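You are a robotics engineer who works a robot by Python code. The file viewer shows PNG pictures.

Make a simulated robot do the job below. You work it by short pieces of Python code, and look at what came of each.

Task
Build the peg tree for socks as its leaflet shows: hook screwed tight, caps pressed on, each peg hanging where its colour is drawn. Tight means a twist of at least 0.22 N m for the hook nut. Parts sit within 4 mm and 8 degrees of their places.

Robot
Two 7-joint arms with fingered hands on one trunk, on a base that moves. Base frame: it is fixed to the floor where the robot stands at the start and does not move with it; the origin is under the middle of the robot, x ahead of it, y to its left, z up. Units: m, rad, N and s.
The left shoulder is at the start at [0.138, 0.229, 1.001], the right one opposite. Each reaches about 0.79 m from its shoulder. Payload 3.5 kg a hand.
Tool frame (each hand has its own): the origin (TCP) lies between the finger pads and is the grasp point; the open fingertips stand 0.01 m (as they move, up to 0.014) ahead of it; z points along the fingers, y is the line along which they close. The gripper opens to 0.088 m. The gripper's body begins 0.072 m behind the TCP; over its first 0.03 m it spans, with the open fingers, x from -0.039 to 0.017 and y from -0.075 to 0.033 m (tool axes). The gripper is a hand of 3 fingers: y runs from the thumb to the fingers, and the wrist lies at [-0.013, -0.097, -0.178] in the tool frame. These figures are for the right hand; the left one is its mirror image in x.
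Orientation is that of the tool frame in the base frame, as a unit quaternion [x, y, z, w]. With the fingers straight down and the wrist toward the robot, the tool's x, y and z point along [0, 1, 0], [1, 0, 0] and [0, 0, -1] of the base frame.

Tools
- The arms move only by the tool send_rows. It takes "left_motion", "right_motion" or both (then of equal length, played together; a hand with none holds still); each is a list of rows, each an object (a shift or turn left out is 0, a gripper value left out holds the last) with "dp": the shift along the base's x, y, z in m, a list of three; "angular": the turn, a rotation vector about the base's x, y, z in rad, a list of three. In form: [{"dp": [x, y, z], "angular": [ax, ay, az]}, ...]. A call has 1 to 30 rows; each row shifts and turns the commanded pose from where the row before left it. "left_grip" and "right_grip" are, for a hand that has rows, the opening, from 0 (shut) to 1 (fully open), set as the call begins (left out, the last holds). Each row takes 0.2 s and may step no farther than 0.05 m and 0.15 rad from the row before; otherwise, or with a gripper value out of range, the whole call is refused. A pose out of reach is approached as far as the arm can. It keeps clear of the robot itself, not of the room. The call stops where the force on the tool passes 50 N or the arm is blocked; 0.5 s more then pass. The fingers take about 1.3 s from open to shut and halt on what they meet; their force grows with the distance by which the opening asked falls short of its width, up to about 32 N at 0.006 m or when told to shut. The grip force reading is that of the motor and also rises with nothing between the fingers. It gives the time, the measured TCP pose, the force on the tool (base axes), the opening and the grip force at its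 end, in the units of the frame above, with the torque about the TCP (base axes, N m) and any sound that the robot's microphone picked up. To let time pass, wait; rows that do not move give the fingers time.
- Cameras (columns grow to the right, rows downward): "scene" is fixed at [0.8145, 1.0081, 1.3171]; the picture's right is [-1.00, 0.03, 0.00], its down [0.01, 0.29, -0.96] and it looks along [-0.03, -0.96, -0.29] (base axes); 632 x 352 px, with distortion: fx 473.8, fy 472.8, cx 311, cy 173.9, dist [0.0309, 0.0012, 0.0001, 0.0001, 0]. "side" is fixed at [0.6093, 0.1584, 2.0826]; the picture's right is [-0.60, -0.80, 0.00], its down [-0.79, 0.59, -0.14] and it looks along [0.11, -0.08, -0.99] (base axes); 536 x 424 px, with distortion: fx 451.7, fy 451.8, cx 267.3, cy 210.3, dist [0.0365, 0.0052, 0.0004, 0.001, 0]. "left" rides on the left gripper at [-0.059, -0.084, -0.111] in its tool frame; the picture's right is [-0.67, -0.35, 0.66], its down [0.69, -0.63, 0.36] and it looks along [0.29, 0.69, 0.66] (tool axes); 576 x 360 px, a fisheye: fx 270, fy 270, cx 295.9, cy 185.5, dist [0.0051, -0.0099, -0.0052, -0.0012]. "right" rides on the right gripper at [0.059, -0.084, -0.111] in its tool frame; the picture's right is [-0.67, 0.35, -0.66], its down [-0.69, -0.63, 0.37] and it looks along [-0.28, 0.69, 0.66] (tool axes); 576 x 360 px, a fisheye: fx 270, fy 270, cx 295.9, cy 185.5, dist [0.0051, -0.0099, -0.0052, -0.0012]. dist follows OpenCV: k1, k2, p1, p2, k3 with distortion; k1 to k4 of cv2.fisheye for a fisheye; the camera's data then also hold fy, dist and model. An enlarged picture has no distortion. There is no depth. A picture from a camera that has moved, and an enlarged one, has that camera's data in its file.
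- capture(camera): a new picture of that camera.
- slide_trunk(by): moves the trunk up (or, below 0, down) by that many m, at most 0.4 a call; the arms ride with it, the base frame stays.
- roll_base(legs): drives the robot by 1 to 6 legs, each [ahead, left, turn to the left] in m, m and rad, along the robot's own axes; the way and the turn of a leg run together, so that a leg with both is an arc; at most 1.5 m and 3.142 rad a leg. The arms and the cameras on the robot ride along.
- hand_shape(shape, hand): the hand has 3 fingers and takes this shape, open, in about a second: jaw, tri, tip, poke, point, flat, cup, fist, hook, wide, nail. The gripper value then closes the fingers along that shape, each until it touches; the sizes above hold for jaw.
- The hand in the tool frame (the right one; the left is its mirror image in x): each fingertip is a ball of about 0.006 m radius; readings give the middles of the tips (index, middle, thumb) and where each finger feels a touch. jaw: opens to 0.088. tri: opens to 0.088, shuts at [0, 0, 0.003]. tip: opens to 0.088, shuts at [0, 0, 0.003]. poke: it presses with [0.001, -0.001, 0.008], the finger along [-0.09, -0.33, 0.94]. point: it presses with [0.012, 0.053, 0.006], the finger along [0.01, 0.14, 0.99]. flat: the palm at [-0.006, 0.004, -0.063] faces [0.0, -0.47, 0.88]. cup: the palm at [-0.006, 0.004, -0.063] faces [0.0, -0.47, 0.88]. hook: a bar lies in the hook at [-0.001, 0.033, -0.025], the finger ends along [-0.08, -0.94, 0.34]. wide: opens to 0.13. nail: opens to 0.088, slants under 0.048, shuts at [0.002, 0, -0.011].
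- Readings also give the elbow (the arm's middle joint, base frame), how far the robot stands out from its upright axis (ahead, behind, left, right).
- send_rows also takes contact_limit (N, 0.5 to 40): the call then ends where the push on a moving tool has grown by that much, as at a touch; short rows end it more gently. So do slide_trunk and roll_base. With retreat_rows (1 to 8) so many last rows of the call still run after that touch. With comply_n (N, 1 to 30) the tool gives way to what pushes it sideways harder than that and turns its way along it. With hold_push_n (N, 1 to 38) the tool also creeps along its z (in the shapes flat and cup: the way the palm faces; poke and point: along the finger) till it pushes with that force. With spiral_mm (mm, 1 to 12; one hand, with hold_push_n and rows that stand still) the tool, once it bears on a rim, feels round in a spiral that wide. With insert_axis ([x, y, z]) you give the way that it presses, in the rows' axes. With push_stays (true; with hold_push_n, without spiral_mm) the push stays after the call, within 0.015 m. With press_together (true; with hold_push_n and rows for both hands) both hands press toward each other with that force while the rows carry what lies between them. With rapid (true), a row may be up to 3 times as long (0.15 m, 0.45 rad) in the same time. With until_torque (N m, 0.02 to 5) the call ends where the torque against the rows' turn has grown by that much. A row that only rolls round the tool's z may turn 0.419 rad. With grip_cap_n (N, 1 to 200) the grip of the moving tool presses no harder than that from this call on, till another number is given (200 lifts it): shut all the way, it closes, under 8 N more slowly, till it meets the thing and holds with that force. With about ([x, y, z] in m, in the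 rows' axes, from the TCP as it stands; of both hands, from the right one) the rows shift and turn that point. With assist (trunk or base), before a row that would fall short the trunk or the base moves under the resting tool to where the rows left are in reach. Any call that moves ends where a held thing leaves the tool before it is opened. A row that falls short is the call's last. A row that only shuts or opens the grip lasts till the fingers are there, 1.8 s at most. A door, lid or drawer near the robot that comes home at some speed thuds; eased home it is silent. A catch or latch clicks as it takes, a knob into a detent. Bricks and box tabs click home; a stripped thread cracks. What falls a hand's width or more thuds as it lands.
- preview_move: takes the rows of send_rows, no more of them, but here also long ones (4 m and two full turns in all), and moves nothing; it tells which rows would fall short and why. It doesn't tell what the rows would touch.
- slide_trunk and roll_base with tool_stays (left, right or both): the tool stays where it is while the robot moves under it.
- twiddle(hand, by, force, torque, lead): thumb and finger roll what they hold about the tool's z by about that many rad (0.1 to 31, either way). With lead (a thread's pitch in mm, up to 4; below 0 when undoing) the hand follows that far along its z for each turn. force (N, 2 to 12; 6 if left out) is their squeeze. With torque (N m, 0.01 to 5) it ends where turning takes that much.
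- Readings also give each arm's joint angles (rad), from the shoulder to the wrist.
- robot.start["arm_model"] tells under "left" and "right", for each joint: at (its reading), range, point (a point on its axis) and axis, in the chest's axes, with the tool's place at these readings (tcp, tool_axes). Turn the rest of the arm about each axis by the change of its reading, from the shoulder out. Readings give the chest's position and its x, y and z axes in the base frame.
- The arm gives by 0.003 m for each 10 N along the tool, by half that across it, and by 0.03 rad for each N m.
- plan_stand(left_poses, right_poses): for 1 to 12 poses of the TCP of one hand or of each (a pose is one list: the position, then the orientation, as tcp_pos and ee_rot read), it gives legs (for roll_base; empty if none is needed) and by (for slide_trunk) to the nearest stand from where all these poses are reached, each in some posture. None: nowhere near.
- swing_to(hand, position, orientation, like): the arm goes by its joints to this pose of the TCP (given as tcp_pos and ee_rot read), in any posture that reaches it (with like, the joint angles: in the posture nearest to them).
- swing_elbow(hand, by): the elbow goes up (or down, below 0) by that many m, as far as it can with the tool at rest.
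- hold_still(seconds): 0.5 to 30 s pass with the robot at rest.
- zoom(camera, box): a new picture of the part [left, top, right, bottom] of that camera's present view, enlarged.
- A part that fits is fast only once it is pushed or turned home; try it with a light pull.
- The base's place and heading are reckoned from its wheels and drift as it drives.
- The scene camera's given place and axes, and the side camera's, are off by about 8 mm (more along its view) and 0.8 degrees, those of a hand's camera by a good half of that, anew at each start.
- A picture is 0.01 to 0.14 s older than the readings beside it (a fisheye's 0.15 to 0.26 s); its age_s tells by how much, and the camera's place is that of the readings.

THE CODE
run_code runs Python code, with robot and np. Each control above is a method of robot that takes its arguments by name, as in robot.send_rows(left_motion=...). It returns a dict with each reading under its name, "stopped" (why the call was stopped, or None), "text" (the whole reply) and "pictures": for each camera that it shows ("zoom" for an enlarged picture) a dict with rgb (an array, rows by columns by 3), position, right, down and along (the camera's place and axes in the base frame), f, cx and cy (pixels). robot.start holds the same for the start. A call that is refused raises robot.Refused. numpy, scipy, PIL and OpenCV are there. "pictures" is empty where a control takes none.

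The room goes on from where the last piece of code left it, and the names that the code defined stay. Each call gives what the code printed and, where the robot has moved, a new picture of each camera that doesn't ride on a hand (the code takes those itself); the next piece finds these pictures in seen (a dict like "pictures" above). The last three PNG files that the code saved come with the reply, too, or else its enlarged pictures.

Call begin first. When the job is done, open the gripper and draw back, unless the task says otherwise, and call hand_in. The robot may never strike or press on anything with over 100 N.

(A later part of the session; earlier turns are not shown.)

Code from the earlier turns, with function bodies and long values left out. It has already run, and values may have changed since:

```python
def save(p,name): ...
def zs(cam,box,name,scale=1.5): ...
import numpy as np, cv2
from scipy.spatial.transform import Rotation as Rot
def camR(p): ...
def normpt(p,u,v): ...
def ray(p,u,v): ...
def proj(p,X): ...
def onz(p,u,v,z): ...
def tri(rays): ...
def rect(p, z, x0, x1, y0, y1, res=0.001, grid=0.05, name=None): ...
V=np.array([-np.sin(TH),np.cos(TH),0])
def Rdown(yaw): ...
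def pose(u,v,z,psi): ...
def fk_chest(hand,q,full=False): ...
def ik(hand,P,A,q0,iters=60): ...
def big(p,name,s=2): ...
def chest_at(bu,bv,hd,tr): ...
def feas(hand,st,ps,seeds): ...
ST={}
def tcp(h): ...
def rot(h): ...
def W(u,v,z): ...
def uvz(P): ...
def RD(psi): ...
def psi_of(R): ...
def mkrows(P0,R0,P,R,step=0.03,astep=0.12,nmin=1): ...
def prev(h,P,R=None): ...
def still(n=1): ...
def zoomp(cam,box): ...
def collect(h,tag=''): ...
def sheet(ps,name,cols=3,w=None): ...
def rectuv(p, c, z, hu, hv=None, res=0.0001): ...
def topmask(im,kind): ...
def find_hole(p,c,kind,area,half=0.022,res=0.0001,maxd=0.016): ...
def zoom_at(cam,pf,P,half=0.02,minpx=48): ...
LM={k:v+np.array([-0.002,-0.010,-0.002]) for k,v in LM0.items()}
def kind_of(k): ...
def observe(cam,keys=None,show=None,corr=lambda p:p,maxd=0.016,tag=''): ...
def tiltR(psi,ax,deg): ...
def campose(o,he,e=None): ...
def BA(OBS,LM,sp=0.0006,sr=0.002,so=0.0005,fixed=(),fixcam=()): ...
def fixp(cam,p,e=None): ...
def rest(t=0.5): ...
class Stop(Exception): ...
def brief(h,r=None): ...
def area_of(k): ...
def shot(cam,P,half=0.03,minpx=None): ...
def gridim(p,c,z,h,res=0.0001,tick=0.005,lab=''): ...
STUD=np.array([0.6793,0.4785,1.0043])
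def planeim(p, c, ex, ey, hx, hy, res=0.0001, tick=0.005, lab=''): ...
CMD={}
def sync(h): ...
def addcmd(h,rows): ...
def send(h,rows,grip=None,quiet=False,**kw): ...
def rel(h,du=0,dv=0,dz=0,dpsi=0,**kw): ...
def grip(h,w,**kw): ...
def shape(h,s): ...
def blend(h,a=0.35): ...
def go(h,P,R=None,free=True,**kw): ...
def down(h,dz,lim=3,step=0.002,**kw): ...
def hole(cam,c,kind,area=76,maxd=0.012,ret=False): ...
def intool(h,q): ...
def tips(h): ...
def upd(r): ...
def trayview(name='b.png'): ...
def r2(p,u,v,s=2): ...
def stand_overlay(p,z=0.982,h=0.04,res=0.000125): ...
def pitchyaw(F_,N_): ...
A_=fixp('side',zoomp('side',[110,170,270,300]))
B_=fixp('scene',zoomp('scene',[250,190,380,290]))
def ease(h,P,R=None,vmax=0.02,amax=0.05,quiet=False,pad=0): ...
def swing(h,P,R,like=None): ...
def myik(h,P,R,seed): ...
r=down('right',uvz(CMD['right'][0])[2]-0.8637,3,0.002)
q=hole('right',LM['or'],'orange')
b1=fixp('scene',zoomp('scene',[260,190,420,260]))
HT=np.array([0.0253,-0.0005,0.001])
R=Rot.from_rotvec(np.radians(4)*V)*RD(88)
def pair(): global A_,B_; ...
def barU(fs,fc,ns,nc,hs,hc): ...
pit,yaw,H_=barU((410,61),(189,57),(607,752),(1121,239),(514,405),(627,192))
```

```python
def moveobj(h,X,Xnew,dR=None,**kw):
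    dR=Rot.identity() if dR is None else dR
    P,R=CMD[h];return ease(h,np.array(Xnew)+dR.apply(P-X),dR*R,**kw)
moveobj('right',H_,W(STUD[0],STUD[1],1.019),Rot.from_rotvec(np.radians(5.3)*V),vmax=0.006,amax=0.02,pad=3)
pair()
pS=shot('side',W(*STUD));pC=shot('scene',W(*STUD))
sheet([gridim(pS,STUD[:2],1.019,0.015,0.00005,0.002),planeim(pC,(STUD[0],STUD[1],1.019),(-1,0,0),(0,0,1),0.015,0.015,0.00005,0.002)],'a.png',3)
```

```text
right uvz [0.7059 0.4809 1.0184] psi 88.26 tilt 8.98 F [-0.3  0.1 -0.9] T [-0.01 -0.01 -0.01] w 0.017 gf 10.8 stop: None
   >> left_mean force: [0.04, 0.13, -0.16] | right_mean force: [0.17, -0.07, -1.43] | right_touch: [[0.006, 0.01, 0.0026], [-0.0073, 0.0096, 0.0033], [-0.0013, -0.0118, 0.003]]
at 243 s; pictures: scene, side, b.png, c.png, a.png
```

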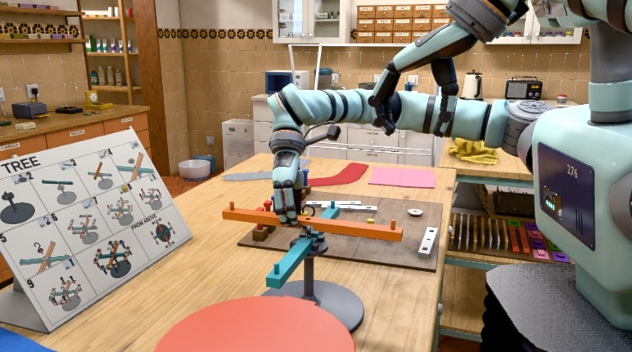

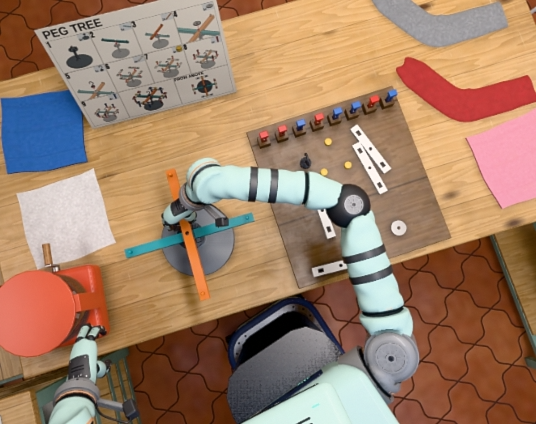

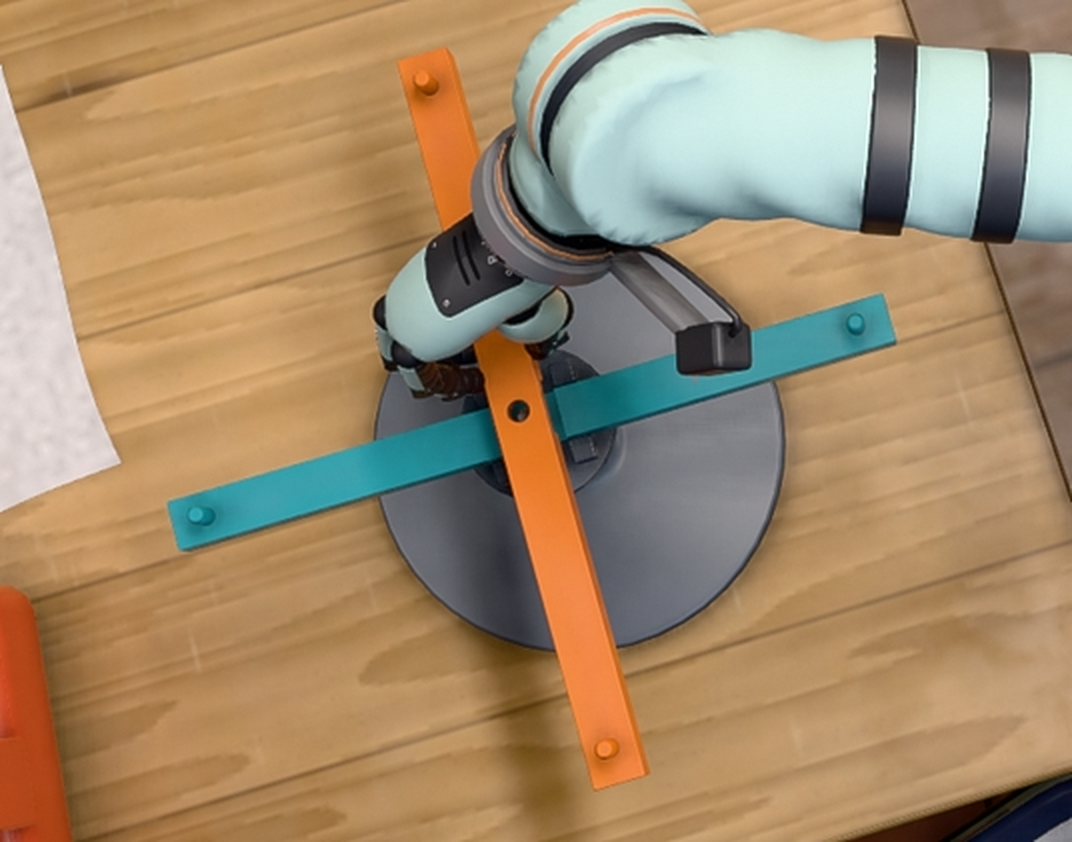

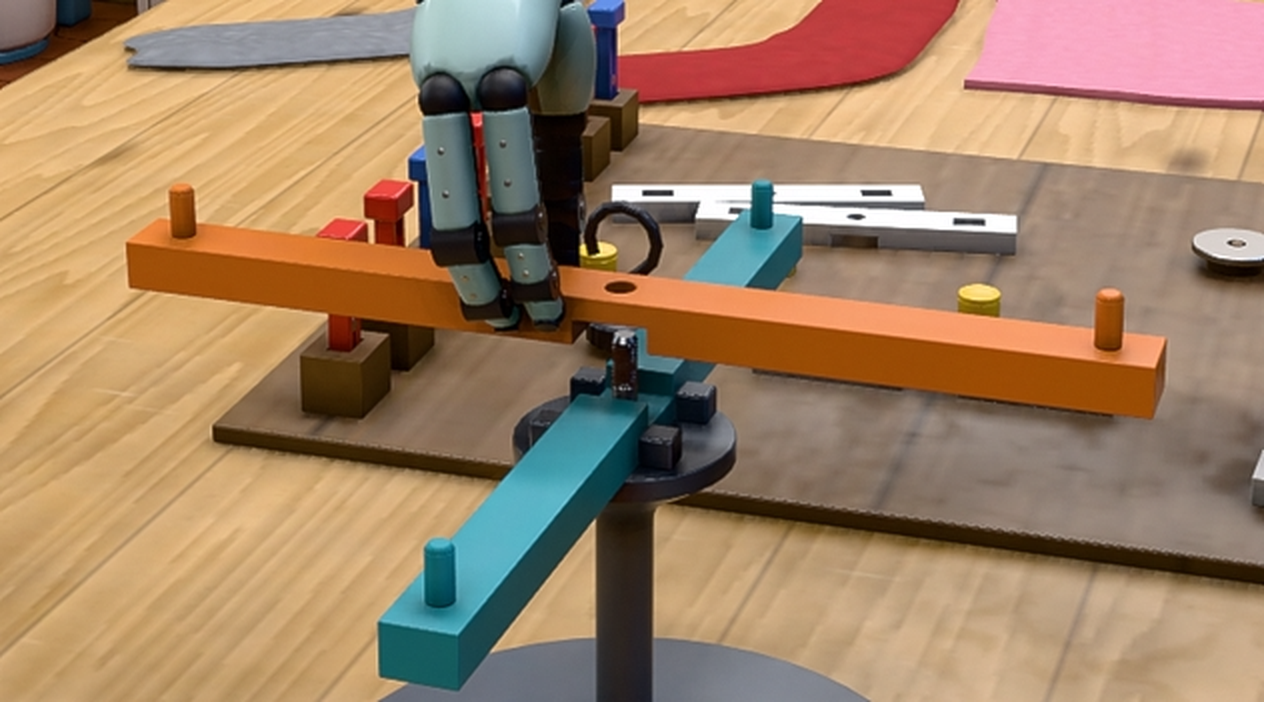

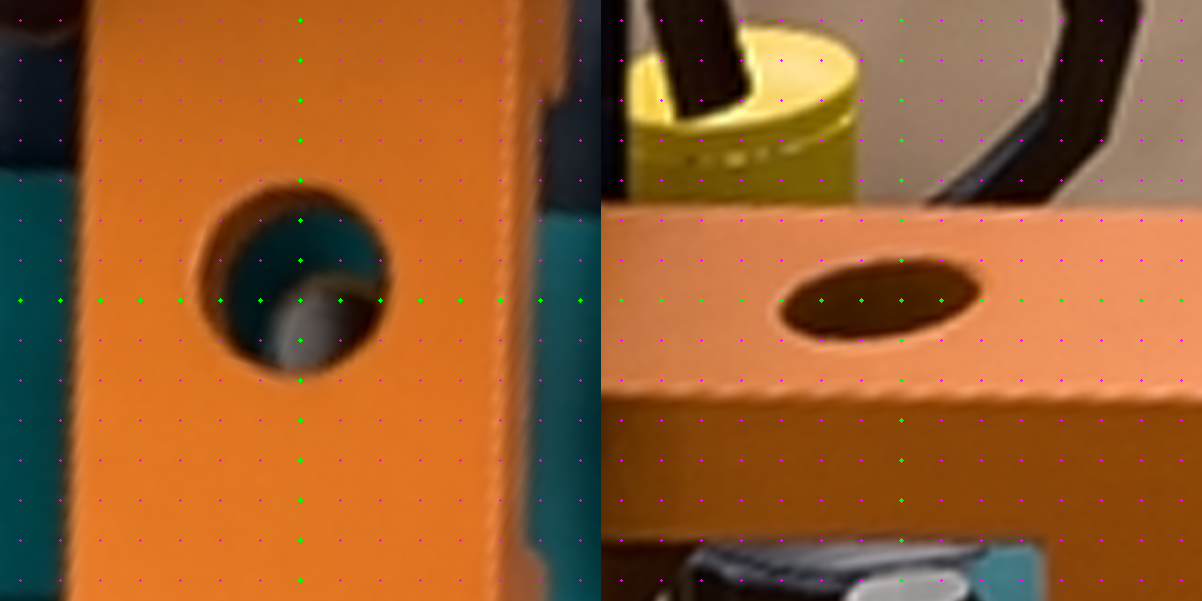

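```python
pit,yaw,H_=barU((423,80),(181,187),(605,748),(1110,294),(519,410),(621,287))
rel('right',du=-0.0012,dv=-0.0007,dz=-0.003,step=0.002,pad=2,quiet=True)
q=hole('side',[STUD[0],STUD[1],1.016],'orange');print(q-STUD)
assert np.linalg.norm((q-STUD)[:2])<0.0013
down('right',0.0155,2.0,0.0015);rest()
pS=shot('side',W(*STUD));pz=shot('right',W(STUD[0],STUD[1],0.99),0.04);pC=shot('scene',W(*STUD))
sheet([gridim(pS,STUD[:2],0.9995,0.03,0.0001,0.005),pz,pC],'a.png',3)
```

```text
len 0.2883 pitch(far up) -0.38 yaw -2.01 hole [0.6804 0.4784 1.0191] [ 0.0011 -0.0001  0.0148] [0.0005 0.0002 0.0002]
[-0.001   0.0001  0.0117]
right uvz [0.7048 0.4791 1.0099] psi 88.26 tilt 8.98 F [1.4 0.8 0.1] T [ 0.02 -0.02 -0.01] w 0.0164 gf 10.1 stop: stopped in row 6 (right hand): the force on the tool changed by as much as was asked; the commanded pose now lies on the row's line, as far along as the tool got
   >> right_touch: [[0.0068, 0.0098, 0.0028], [-0.0072, 0.01, 0.0036], [0.0003, -0.0117, 0.0028]] | stopped in row 6 (right hand): the force on the tool changed by as much as was asked; the commanded pose now lies on the row's line, as far along as the tool got
at 246 s; pictures: scene, side, a.png
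```

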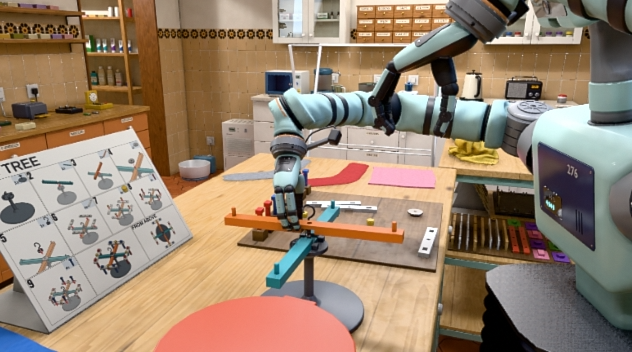

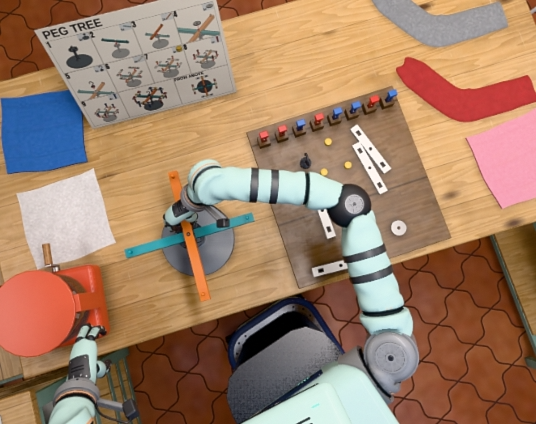

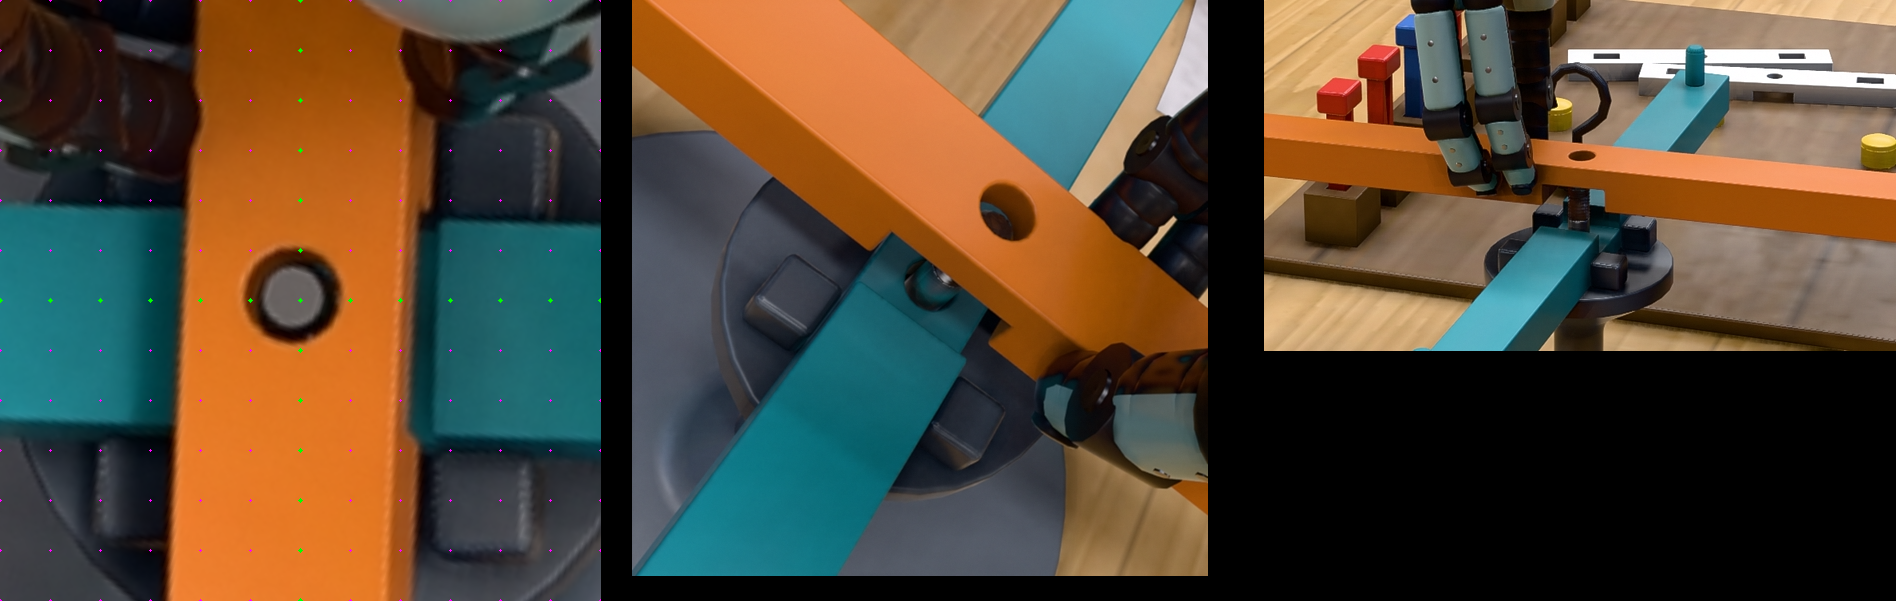

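```python
rel('right',du=0.0006,dv=0.0003,quiet=True)
down('right',0.0105,2.5,0.001);rest()
def look3(z):
    pS=shot('side',W(*STUD));pz=shot('right',W(STUD[0],STUD[1],0.99),0.04);pC=shot('scene',W(*STUD))
    sheet([gridim(pS,STUD[:2],z,0.03,0.0001,0.005),pz,pC],'a.png',3)
look3(0.9995)
```

```text
right uvz [0.7045 0.4791 0.9988] psi 88.26 tilt 8.98 F [ 0.1 -0.6 -1.1] T [ 0.03 -0.04 -0.03] w 0.0158 gf 10.7 stop: None
   >> right_touch: [[0.0067, 0.0099, 0.0027], [-0.0073, 0.01, 0.0042], [0.0003, -0.0124, 0.0033]]
at 249 s; pictures: scene, side, a.png
```

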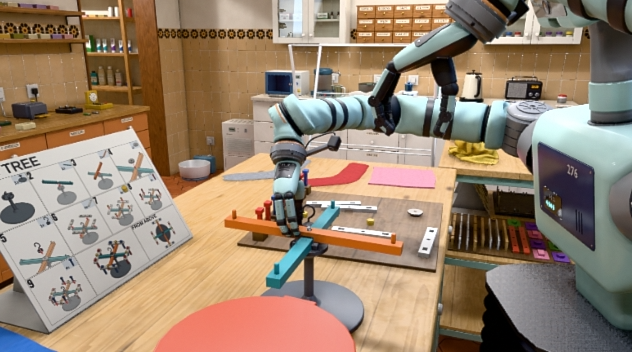

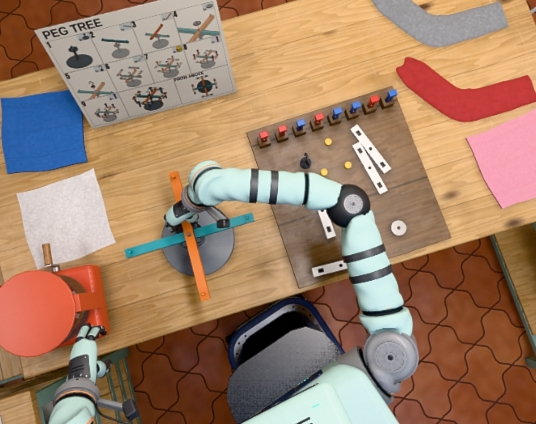

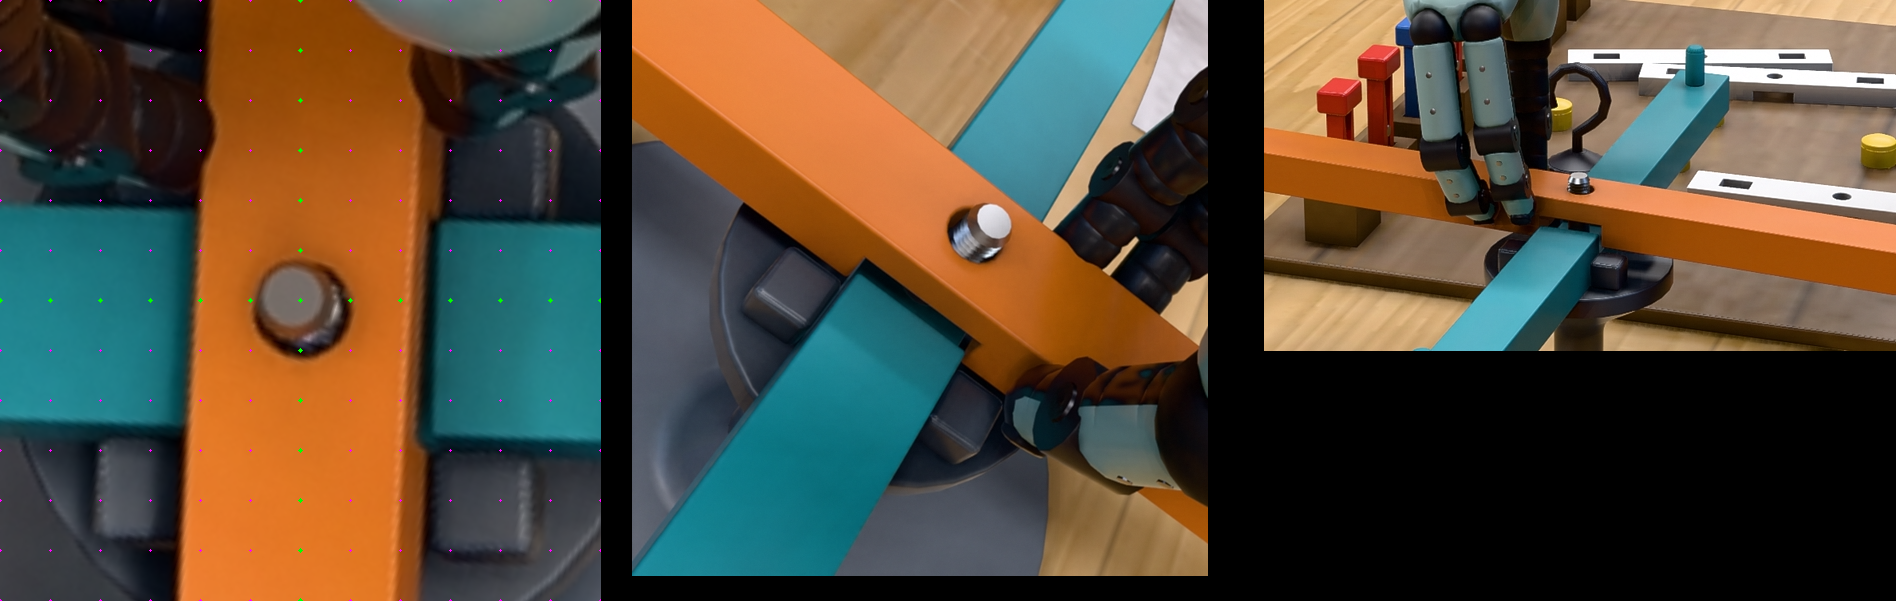

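```python
moveobj('right',W(STUD[0],STUD[1],0.996),W(STUD[0]+0.0003,STUD[1],0.996),Rot.from_rotvec(np.radians(2.5)*V),amax=0.02)
down('right',0.010,2.5,0.0008);rest();tips('right')
look3(0.992)
```

```text
right uvz [0.7043 0.4801 0.9972] psi 88.21 tilt 11.59 F [ 0.1  0.4 -0.8] T [-0.02 -0.02  0.05] w 0.016 gf 10.1 stop: None
   >> right_touch: [[0.0079, 0.01, 0.0032], [-0.0064, 0.0087, 0.0031], [0.0008, -0.012, 0.0024]]
right uvz [0.706  0.4794 0.9955] psi 88.19 tilt 11.71 F [ 0.2  1.1 -0.5] T [-0.01 -0.03 -0.03] w 0.016 gf 10.4 stop: stopped in row 8 (right hand): the force on the tool changed by as much as was asked; the commanded pose now lies on the row's line, as far along as the tool got
   >> right_touch: [[0.0073, 0.0099, 0.0038], [-0.007, 0.0088, 0.0027], [0.0, -0.0126, 0.0035]] | stopped in row 8 (right hand): the force on the tool changed by as much as was asked; the commanded pose now lies on the row's line, as far along as the tool got
   tips [[0.0069, 0.0136, 0.0034], [-0.0065, 0.0127, 0.0044], [0.0004, -0.016, 0.0027]] touch [[0.0073, 0.0097, 0.0032], [-0.0067, 0.0097, 0.0035], [0.0002, -0.0122, 0.0027]] w 0.0155 gf 10.6
at 253 s; pictures: scene, side, a.png
```

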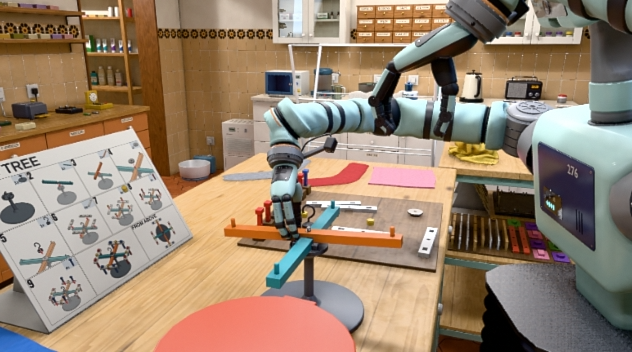

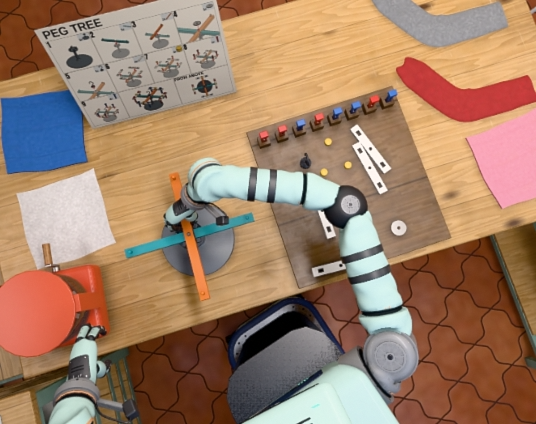

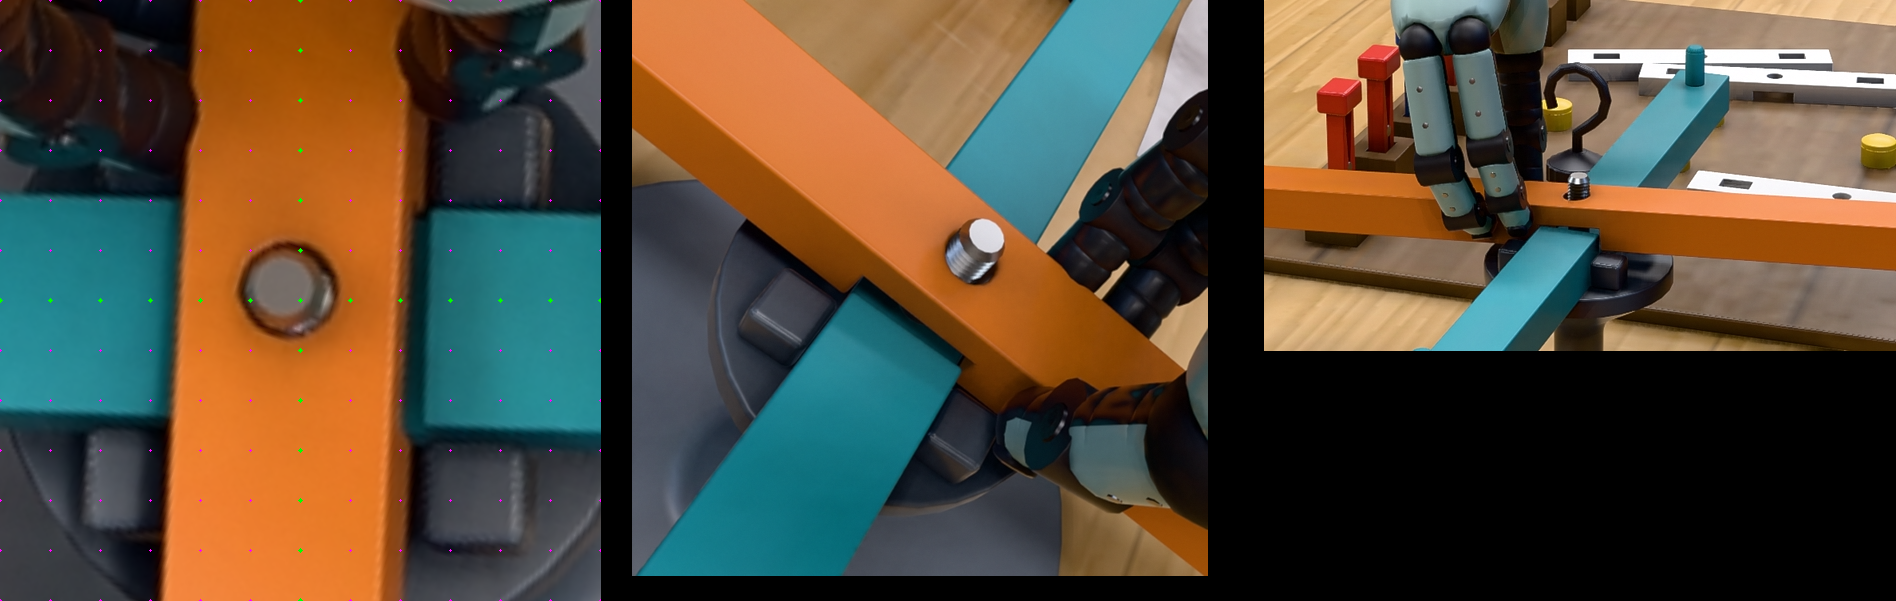

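```python
rel('right',dz=0.002,quiet=True,pad=1)
rel('right',du=-0.001,dv=-0.0012,quiet=True,pad=3)
pS=shot('side',W(*STUD));g1=gridim(pS,STUD[:2],0.999,0.03,0.0001,0.005)
down('right',0.010,2.5,0.0008);rest();tips('right')
look3(0.992);g1.save('b.png')
```

```text
right uvz [0.7036 0.4789 0.9946] psi 88.21 tilt 11.59 F [ 0.4  0.8 -0.1] T [-0.   -0.03 -0.02] w 0.0151 gf 10.6 stop: stopped in row 4 (right hand): the force on the tool changed by as much as was asked; the commanded pose now lies on the row's line, as far along as the tool got
   >> right_touch: [[0.0062, 0.0105, 0.0029], [-0.0062, 0.0101, 0.004], [0.0003, -0.0126, 0.0034]] | stopped in row 4 (right hand): the force on the tool changed by as much as was asked; the commanded pose now lies on the row's line, as far along as the tool got
   tips [[0.0058, 0.0139, 0.0032], [-0.0065, 0.0127, 0.0044], [0.0004, -0.016, 0.0027]] touch [[0.0058, 0.0101, 0.0034], [-0.0073, 0.0098, 0.0043], [0.0004, -0.0122, 0.0025]] w 0.0151 gf 10.9
at 256 s; pictures: scene, side, a.png, b.png
```

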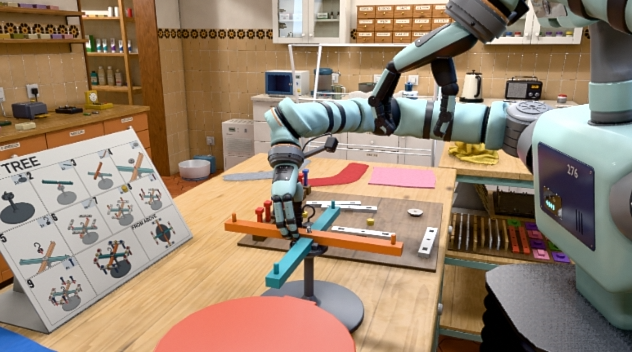

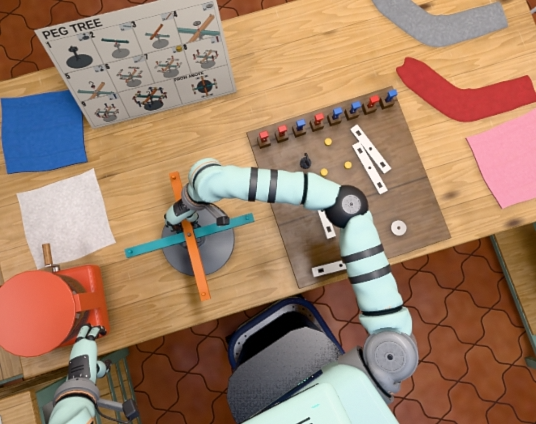

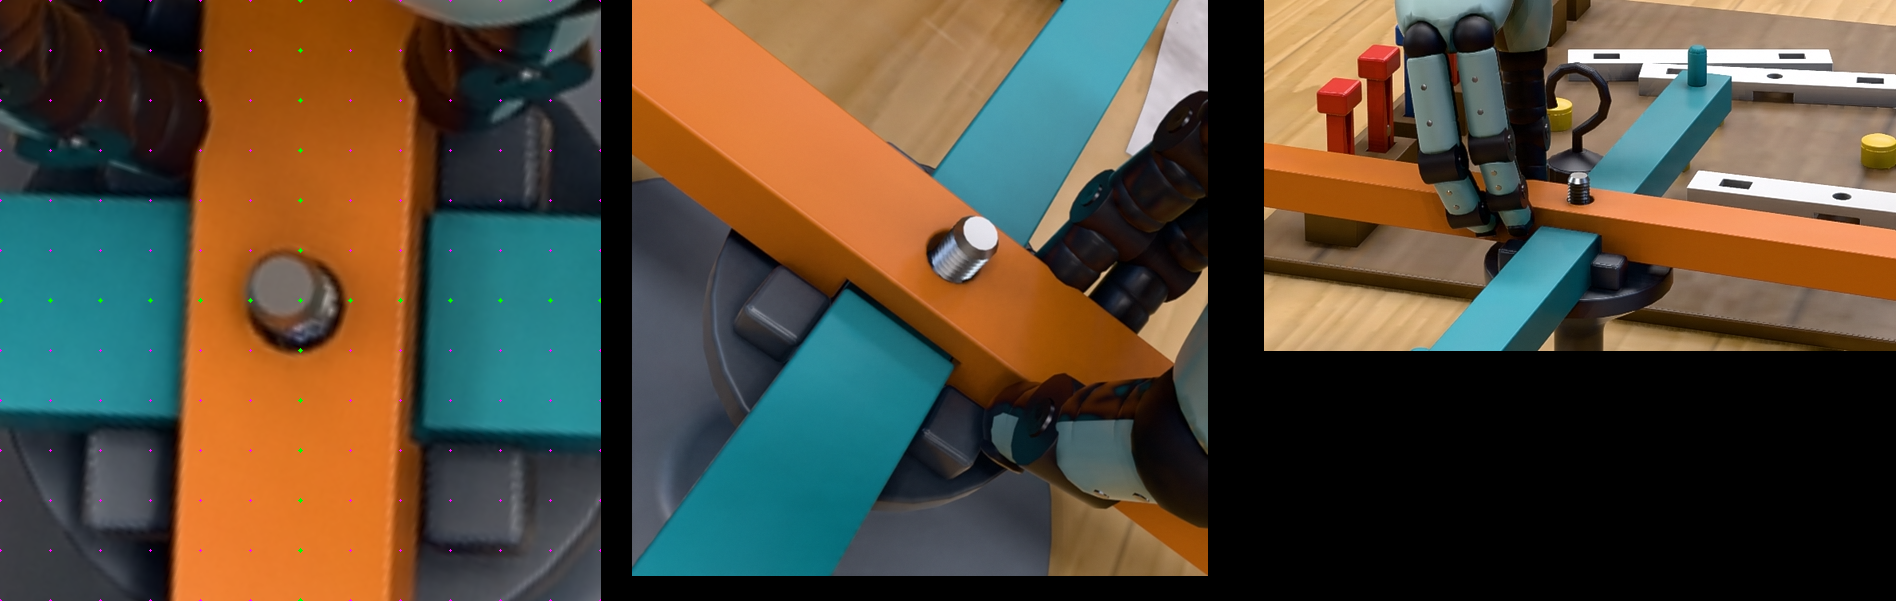

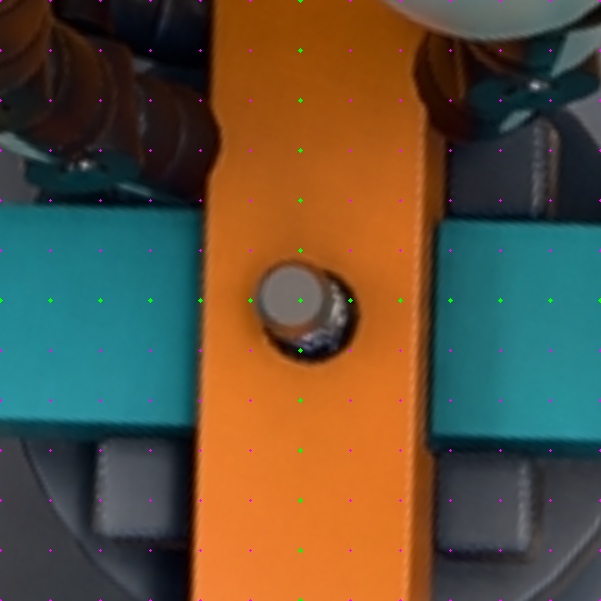

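```python
rel('right',du=0.0007,dz=-0.0003,pad=2)
down('right',0.004,2.5,0.0005);rest();tips('right')
look3(0.992)
```

```text
right uvz [0.7038 0.4789 0.9943] psi 88.07 tilt 11.59 F [-0.5  0.6 -0.2] T [-0.   -0.02 -0.04] w 0.0151 gf 10.5 stop: None
   >> left_mean force: [-0.29, 0.1, -0.32] | right_mean force: [0.14, 0.76, 0.44] | right_touch: [[0.0064, 0.0106, 0.0027], [-0.0075, 0.0105, 0.0041], [-0.0003, -0.0127, 0.0031]]
right uvz [0.7042 0.4789 0.9929] psi 88.21 tilt 11.59 F [ 0.2 -0.5 -2. ] T [ 0.01 -0.04 -0.01] w 0.0148 gf 10.4 stop: stopped in row 3 (right hand): the force on the tool changed by as much as was asked; the commanded pose now lies on the row's line, as far along as the tool got
   >> right_touch: [[0.0064, 0.0097, 0.004], [-0.0074, 0.0098, 0.0045], [-0.0002, -0.0113, 0.0025]] | stopped in row 3 (right hand): the force on the tool changed by as much as was asked; the commanded pose now lies on the row's line, as far along as the tool got
   tips [[0.0058, 0.0139, 0.0032], [-0.0071, 0.0143, 0.004], [0.0004, -0.016, 0.0027]] touch [[0.0062, 0.0105, 0.0031], [-0.0063, 0.0098, 0.0038], [0.0005, -0.0117, 0.0032]] w 0.0148 gf 10.3
at 258 s; pictures: scene, side, a.png
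```

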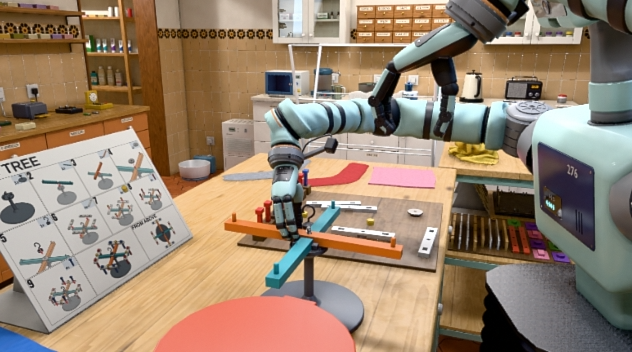

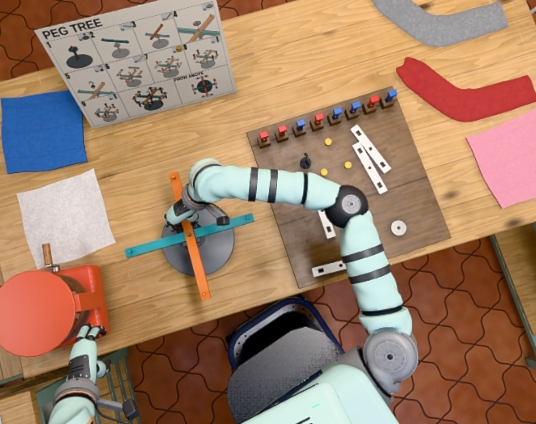

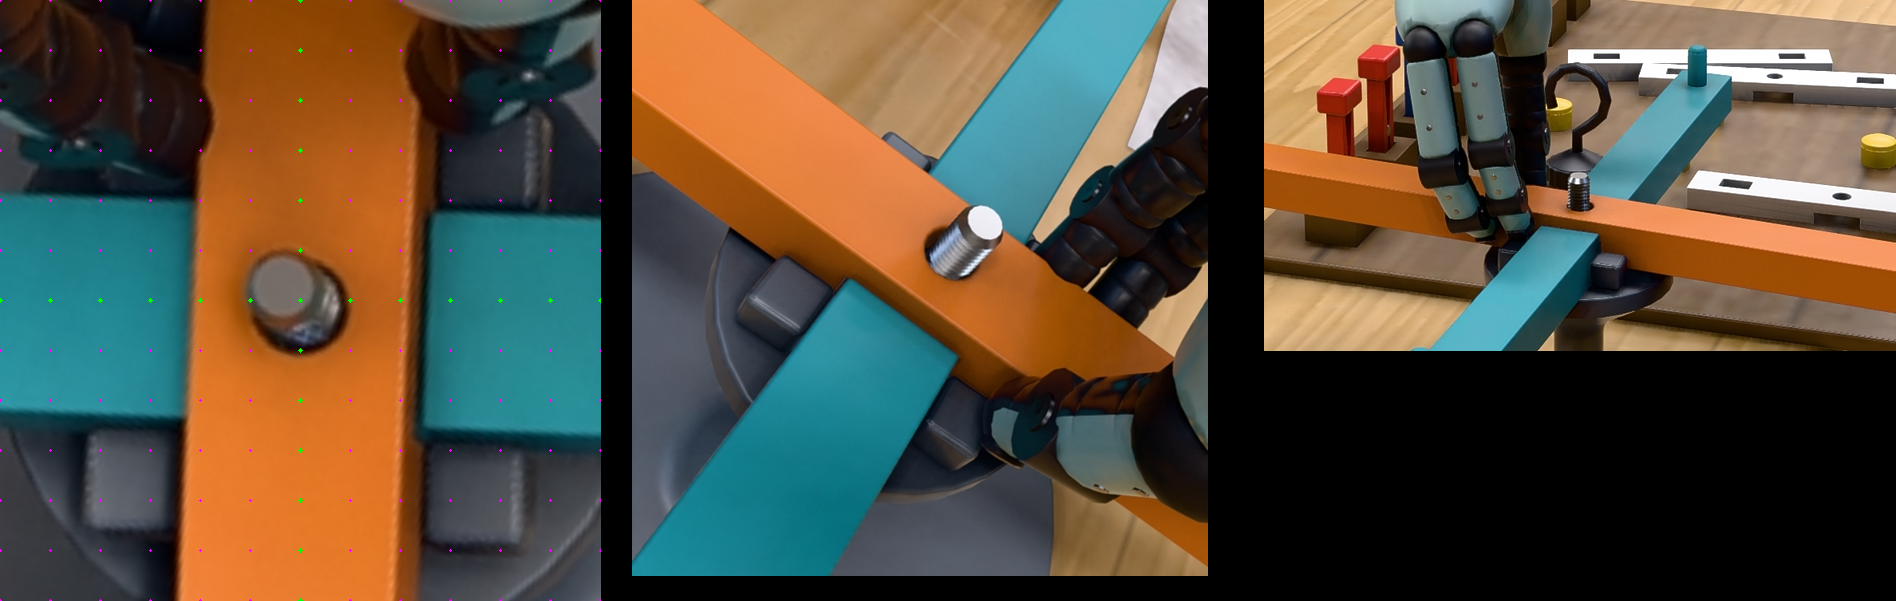

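```python
down('right',0.004,2.5,0.0005);rest(0.5)
rel('right',dz=0.0006,quiet=True)
grip('right',0.026,quiet=True);grip('right',0.04);rest()
rel('right',dz=0.06,step=0.01);rest()
look3(0.9875);pair()
```

```text
right uvz [0.7044 0.479  0.9925] psi 88.09 tilt 11.58 F [-0.5  0.6 -0.7] T [ 0.01  0.   -0.03] w 0.0148 gf 10.5 stop: stopped in row 6 (right hand): the force on the tool changed by as much as was asked; the commanded pose now lies on the row's line, as far along as the tool got
   >> right_touch: [[0.0065, 0.01, 0.0033], [-0.0073, 0.0103, 0.004], [-0.0005, -0.012, 0.0031]] | stopped in row 6 (right hand): the force on the tool changed by as much as was asked; the commanded pose now lies on the row's line, as far along as the tool got
right uvz [0.7046 0.4788 0.9928] psi 88.08 tilt 11.71 F [0.5 0.1 0.8] T [ 0.01 -0.03  0.  ] w 0.0395 gf 0.1 stop: None
   >> left_mean force: [-0.12, -0.17, 0.05] | right_mean force: [0.11, -0.08, 0.01]
right uvz [0.7049 0.4779 1.0542] psi 88.07 tilt 11.59 F [-0.3 -0.2 -0.5] T [ 0.   -0.01  0.01] w 0.0398 gf 0.0 stop: None
at 266 s; pictures: scene, side, a.png, b.png, c.png
```

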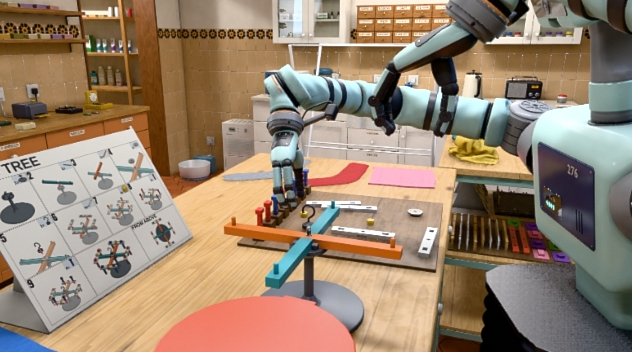

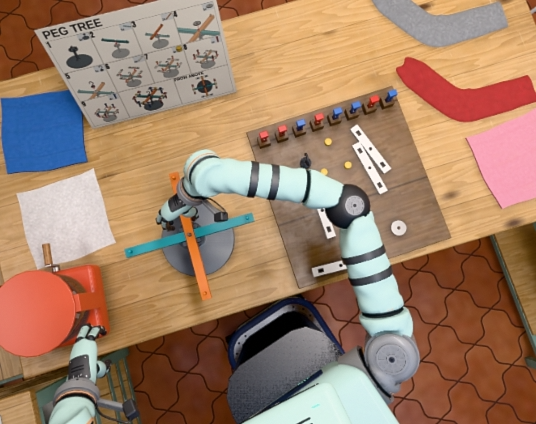

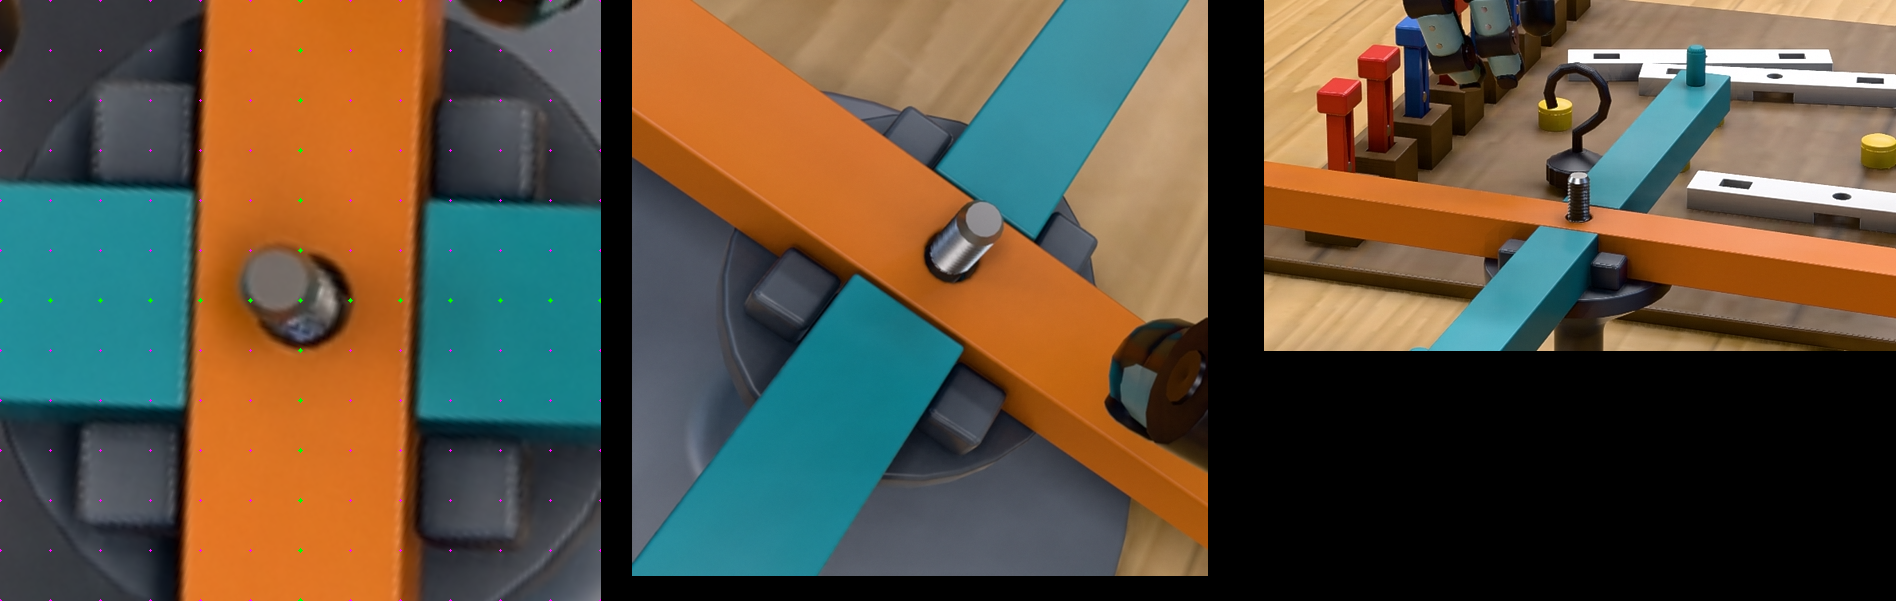

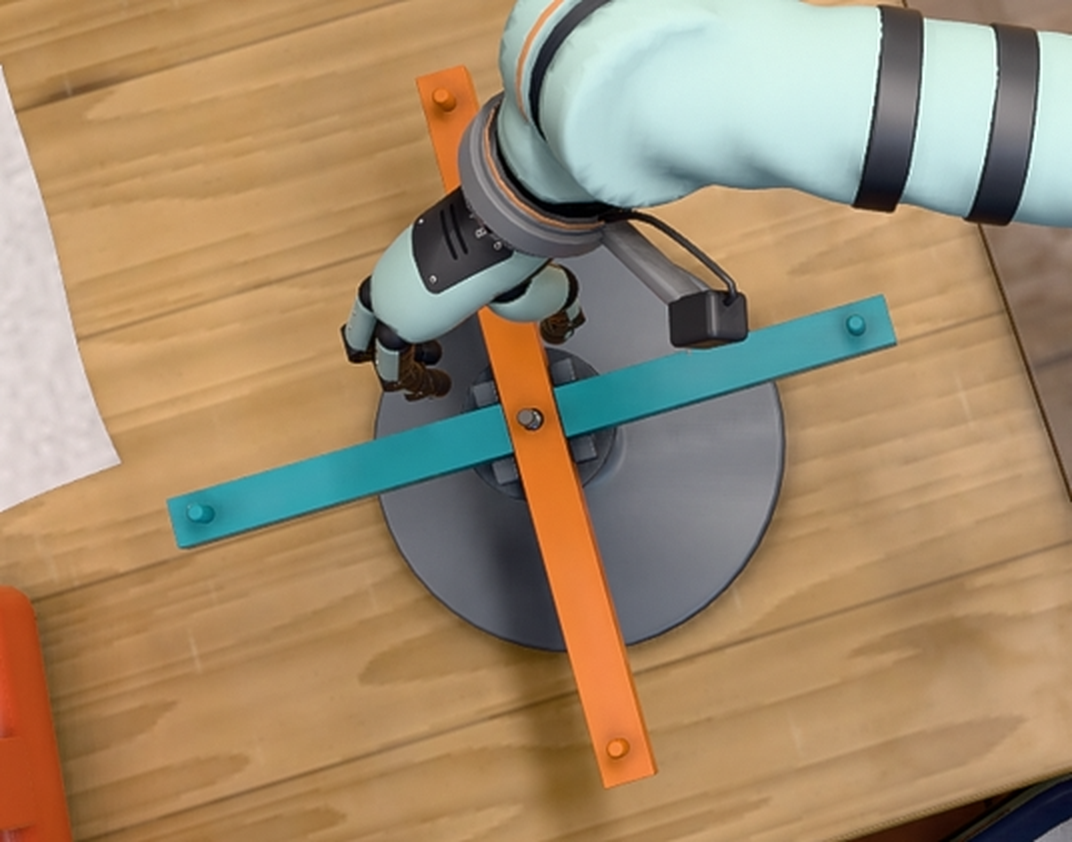

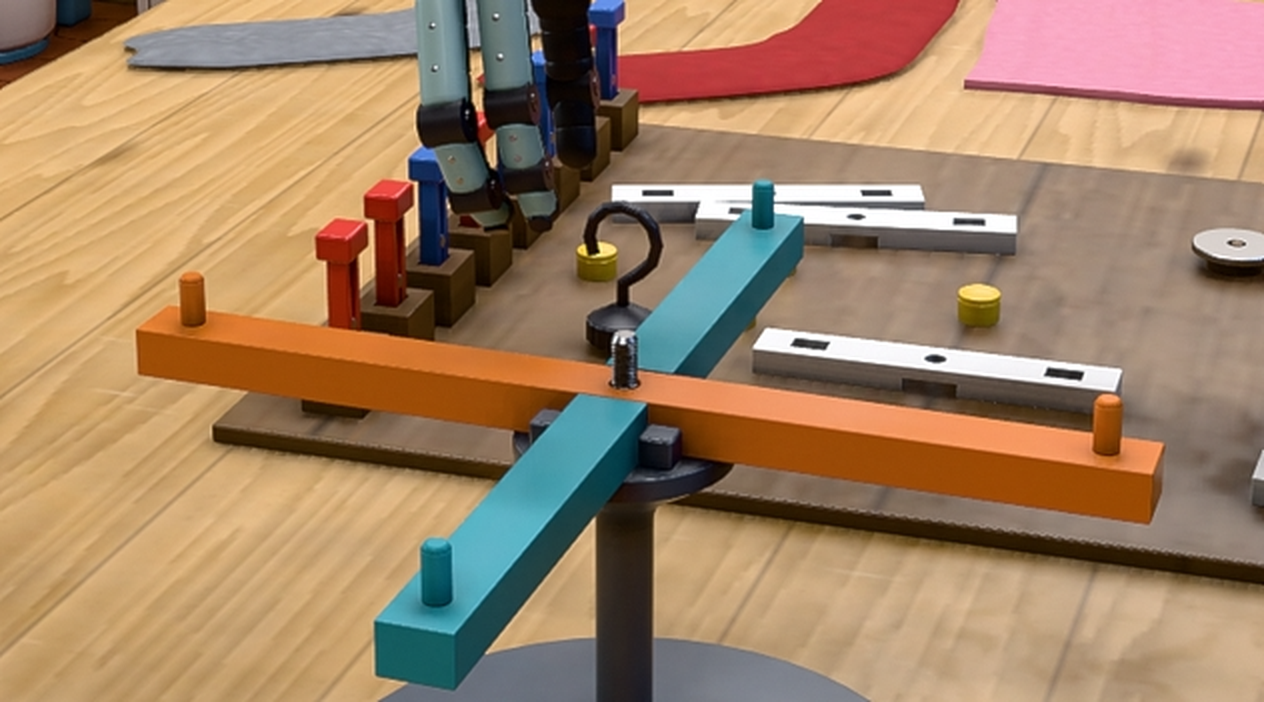

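```python
go('right',W(0.70,0.40,1.10),RD(80));go('right',W(0.72,0.10,1.08),RD(20))
for ps in(-20,-45,-70): print(ps,prev('right',W(0.534,-0.048,0.93),RD(ps)).split('\n')[0], myik('right',W(0.534,-0.048,0.863),RD(ps),ST['right_joint angles']))
```

```text
right uvz [0.701  0.4012 1.1   ] psi 80.17 tilt 0.11 F [-0.  -0.2  0.6] T [0.01 0.   0.01] w 0.0398 gf 0.0 stop: None
right uvz [0.72   0.0984 1.0818] psi 19.92 tilt 0.16 F [-1.   0.3  0.1] T [ 0.   -0.01 -0.03] w 0.0398 gf 0.1 stop: None
-20 every row is in reach (array([ 1.809 ,  2.5056, -2.3409,  2.4533,  0.8006, -0.9043,  1.5794]), np.float64(0.012623607108181929), array([ 0.2237, -0.1454,  1.1815]))
-45 right hand would fall short: row 1 (row 1: joint 1, 4 at its end (1 is at the shoulder); short by 0.043 m and 0.175 rad; the last pose is in reach with the trunk moved by 0.05 m; with assist the robot looks for a place from which the rows are in reach) (array([-0.2444,  2.4458, -0.5859,  2.4533,  0.6912, -0.8463,  2.942 ]), np.float64(0.02151512150326218), array([ 0.4198, -0.049 ,  1.3156]))
-70 every row is in reach (array([ 0.0973,  2.1712, -0.6275,  2.4533,  1.3611, -1.3706,  2.942 ]), np.float64(0.014374202175903496), array([ 0.3881, -0.1079,  1.2689]))
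at 269 s; pictures: scene, side
```

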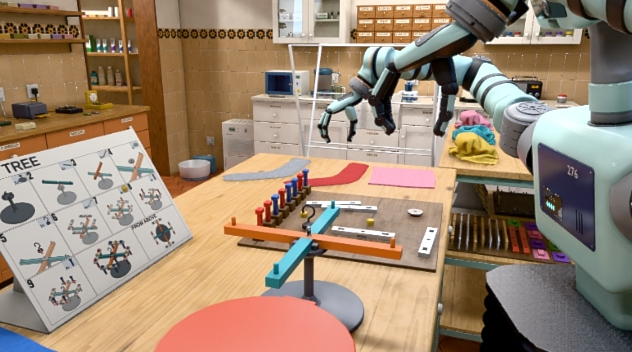

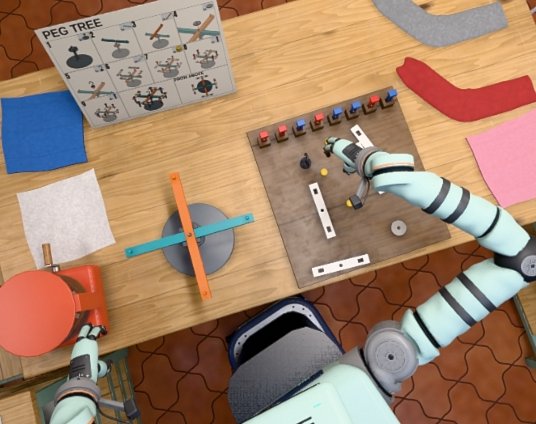

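```python
def prevpath(h,wps):
    P,R=CMD[h];rows=[]
    for Q,S_ in wps:
        rows.append({'dp':list(map(float,np.array(Q)-P)),'angular':list(map(float,(S_*R.inv()).as_rotvec()))});P,R=np.array(Q),S_
    return robot.preview_move(**{h+'_motion':rows})['text'].split('\n')[0]
for ps in(20,45,70,90): print(ps,prevpath('right',[(W(0.62,-0.048,1.0),RD(ps)),(W(0.534,-0.048,0.93),RD(ps)),(W(0.534,-0.048,0.863),RD(ps))]), myik('right',W(0.534,-0.048,0.863),RD(ps),ST['right_joint angles']))
```

```text
20 every row is in reach (array([ 1.3786,  2.432 , -2.0745,  2.3147,  1.5604, -0.1789,  0.0153]), np.float64(0.00012857394718969367), array([ 0.246 , -0.1343,  1.2416]))
45 every row is in reach (array([ 1.7478,  2.4766, -2.2512,  2.1402,  2.3507, -0.6504, -0.9173]), np.float64(0.0002486188619631493), array([ 0.2314, -0.1453,  1.1932]))
70 every row is in reach (array([ 1.7825,  2.3478, -2.2626,  1.9898,  2.6544, -0.9672, -1.3166]), np.float64(4.908723863617963e-06), array([ 0.2704, -0.1518,  1.1948]))
90 every row is in reach (array([ 1.7372,  2.2144, -2.2308,  1.8967,  2.7948, -1.182 , -1.5486]), np.float64(8.294133697680582e-05), array([ 0.3097, -0.1516,  1.2033]))
at 269 s; pictures: scene, side
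```

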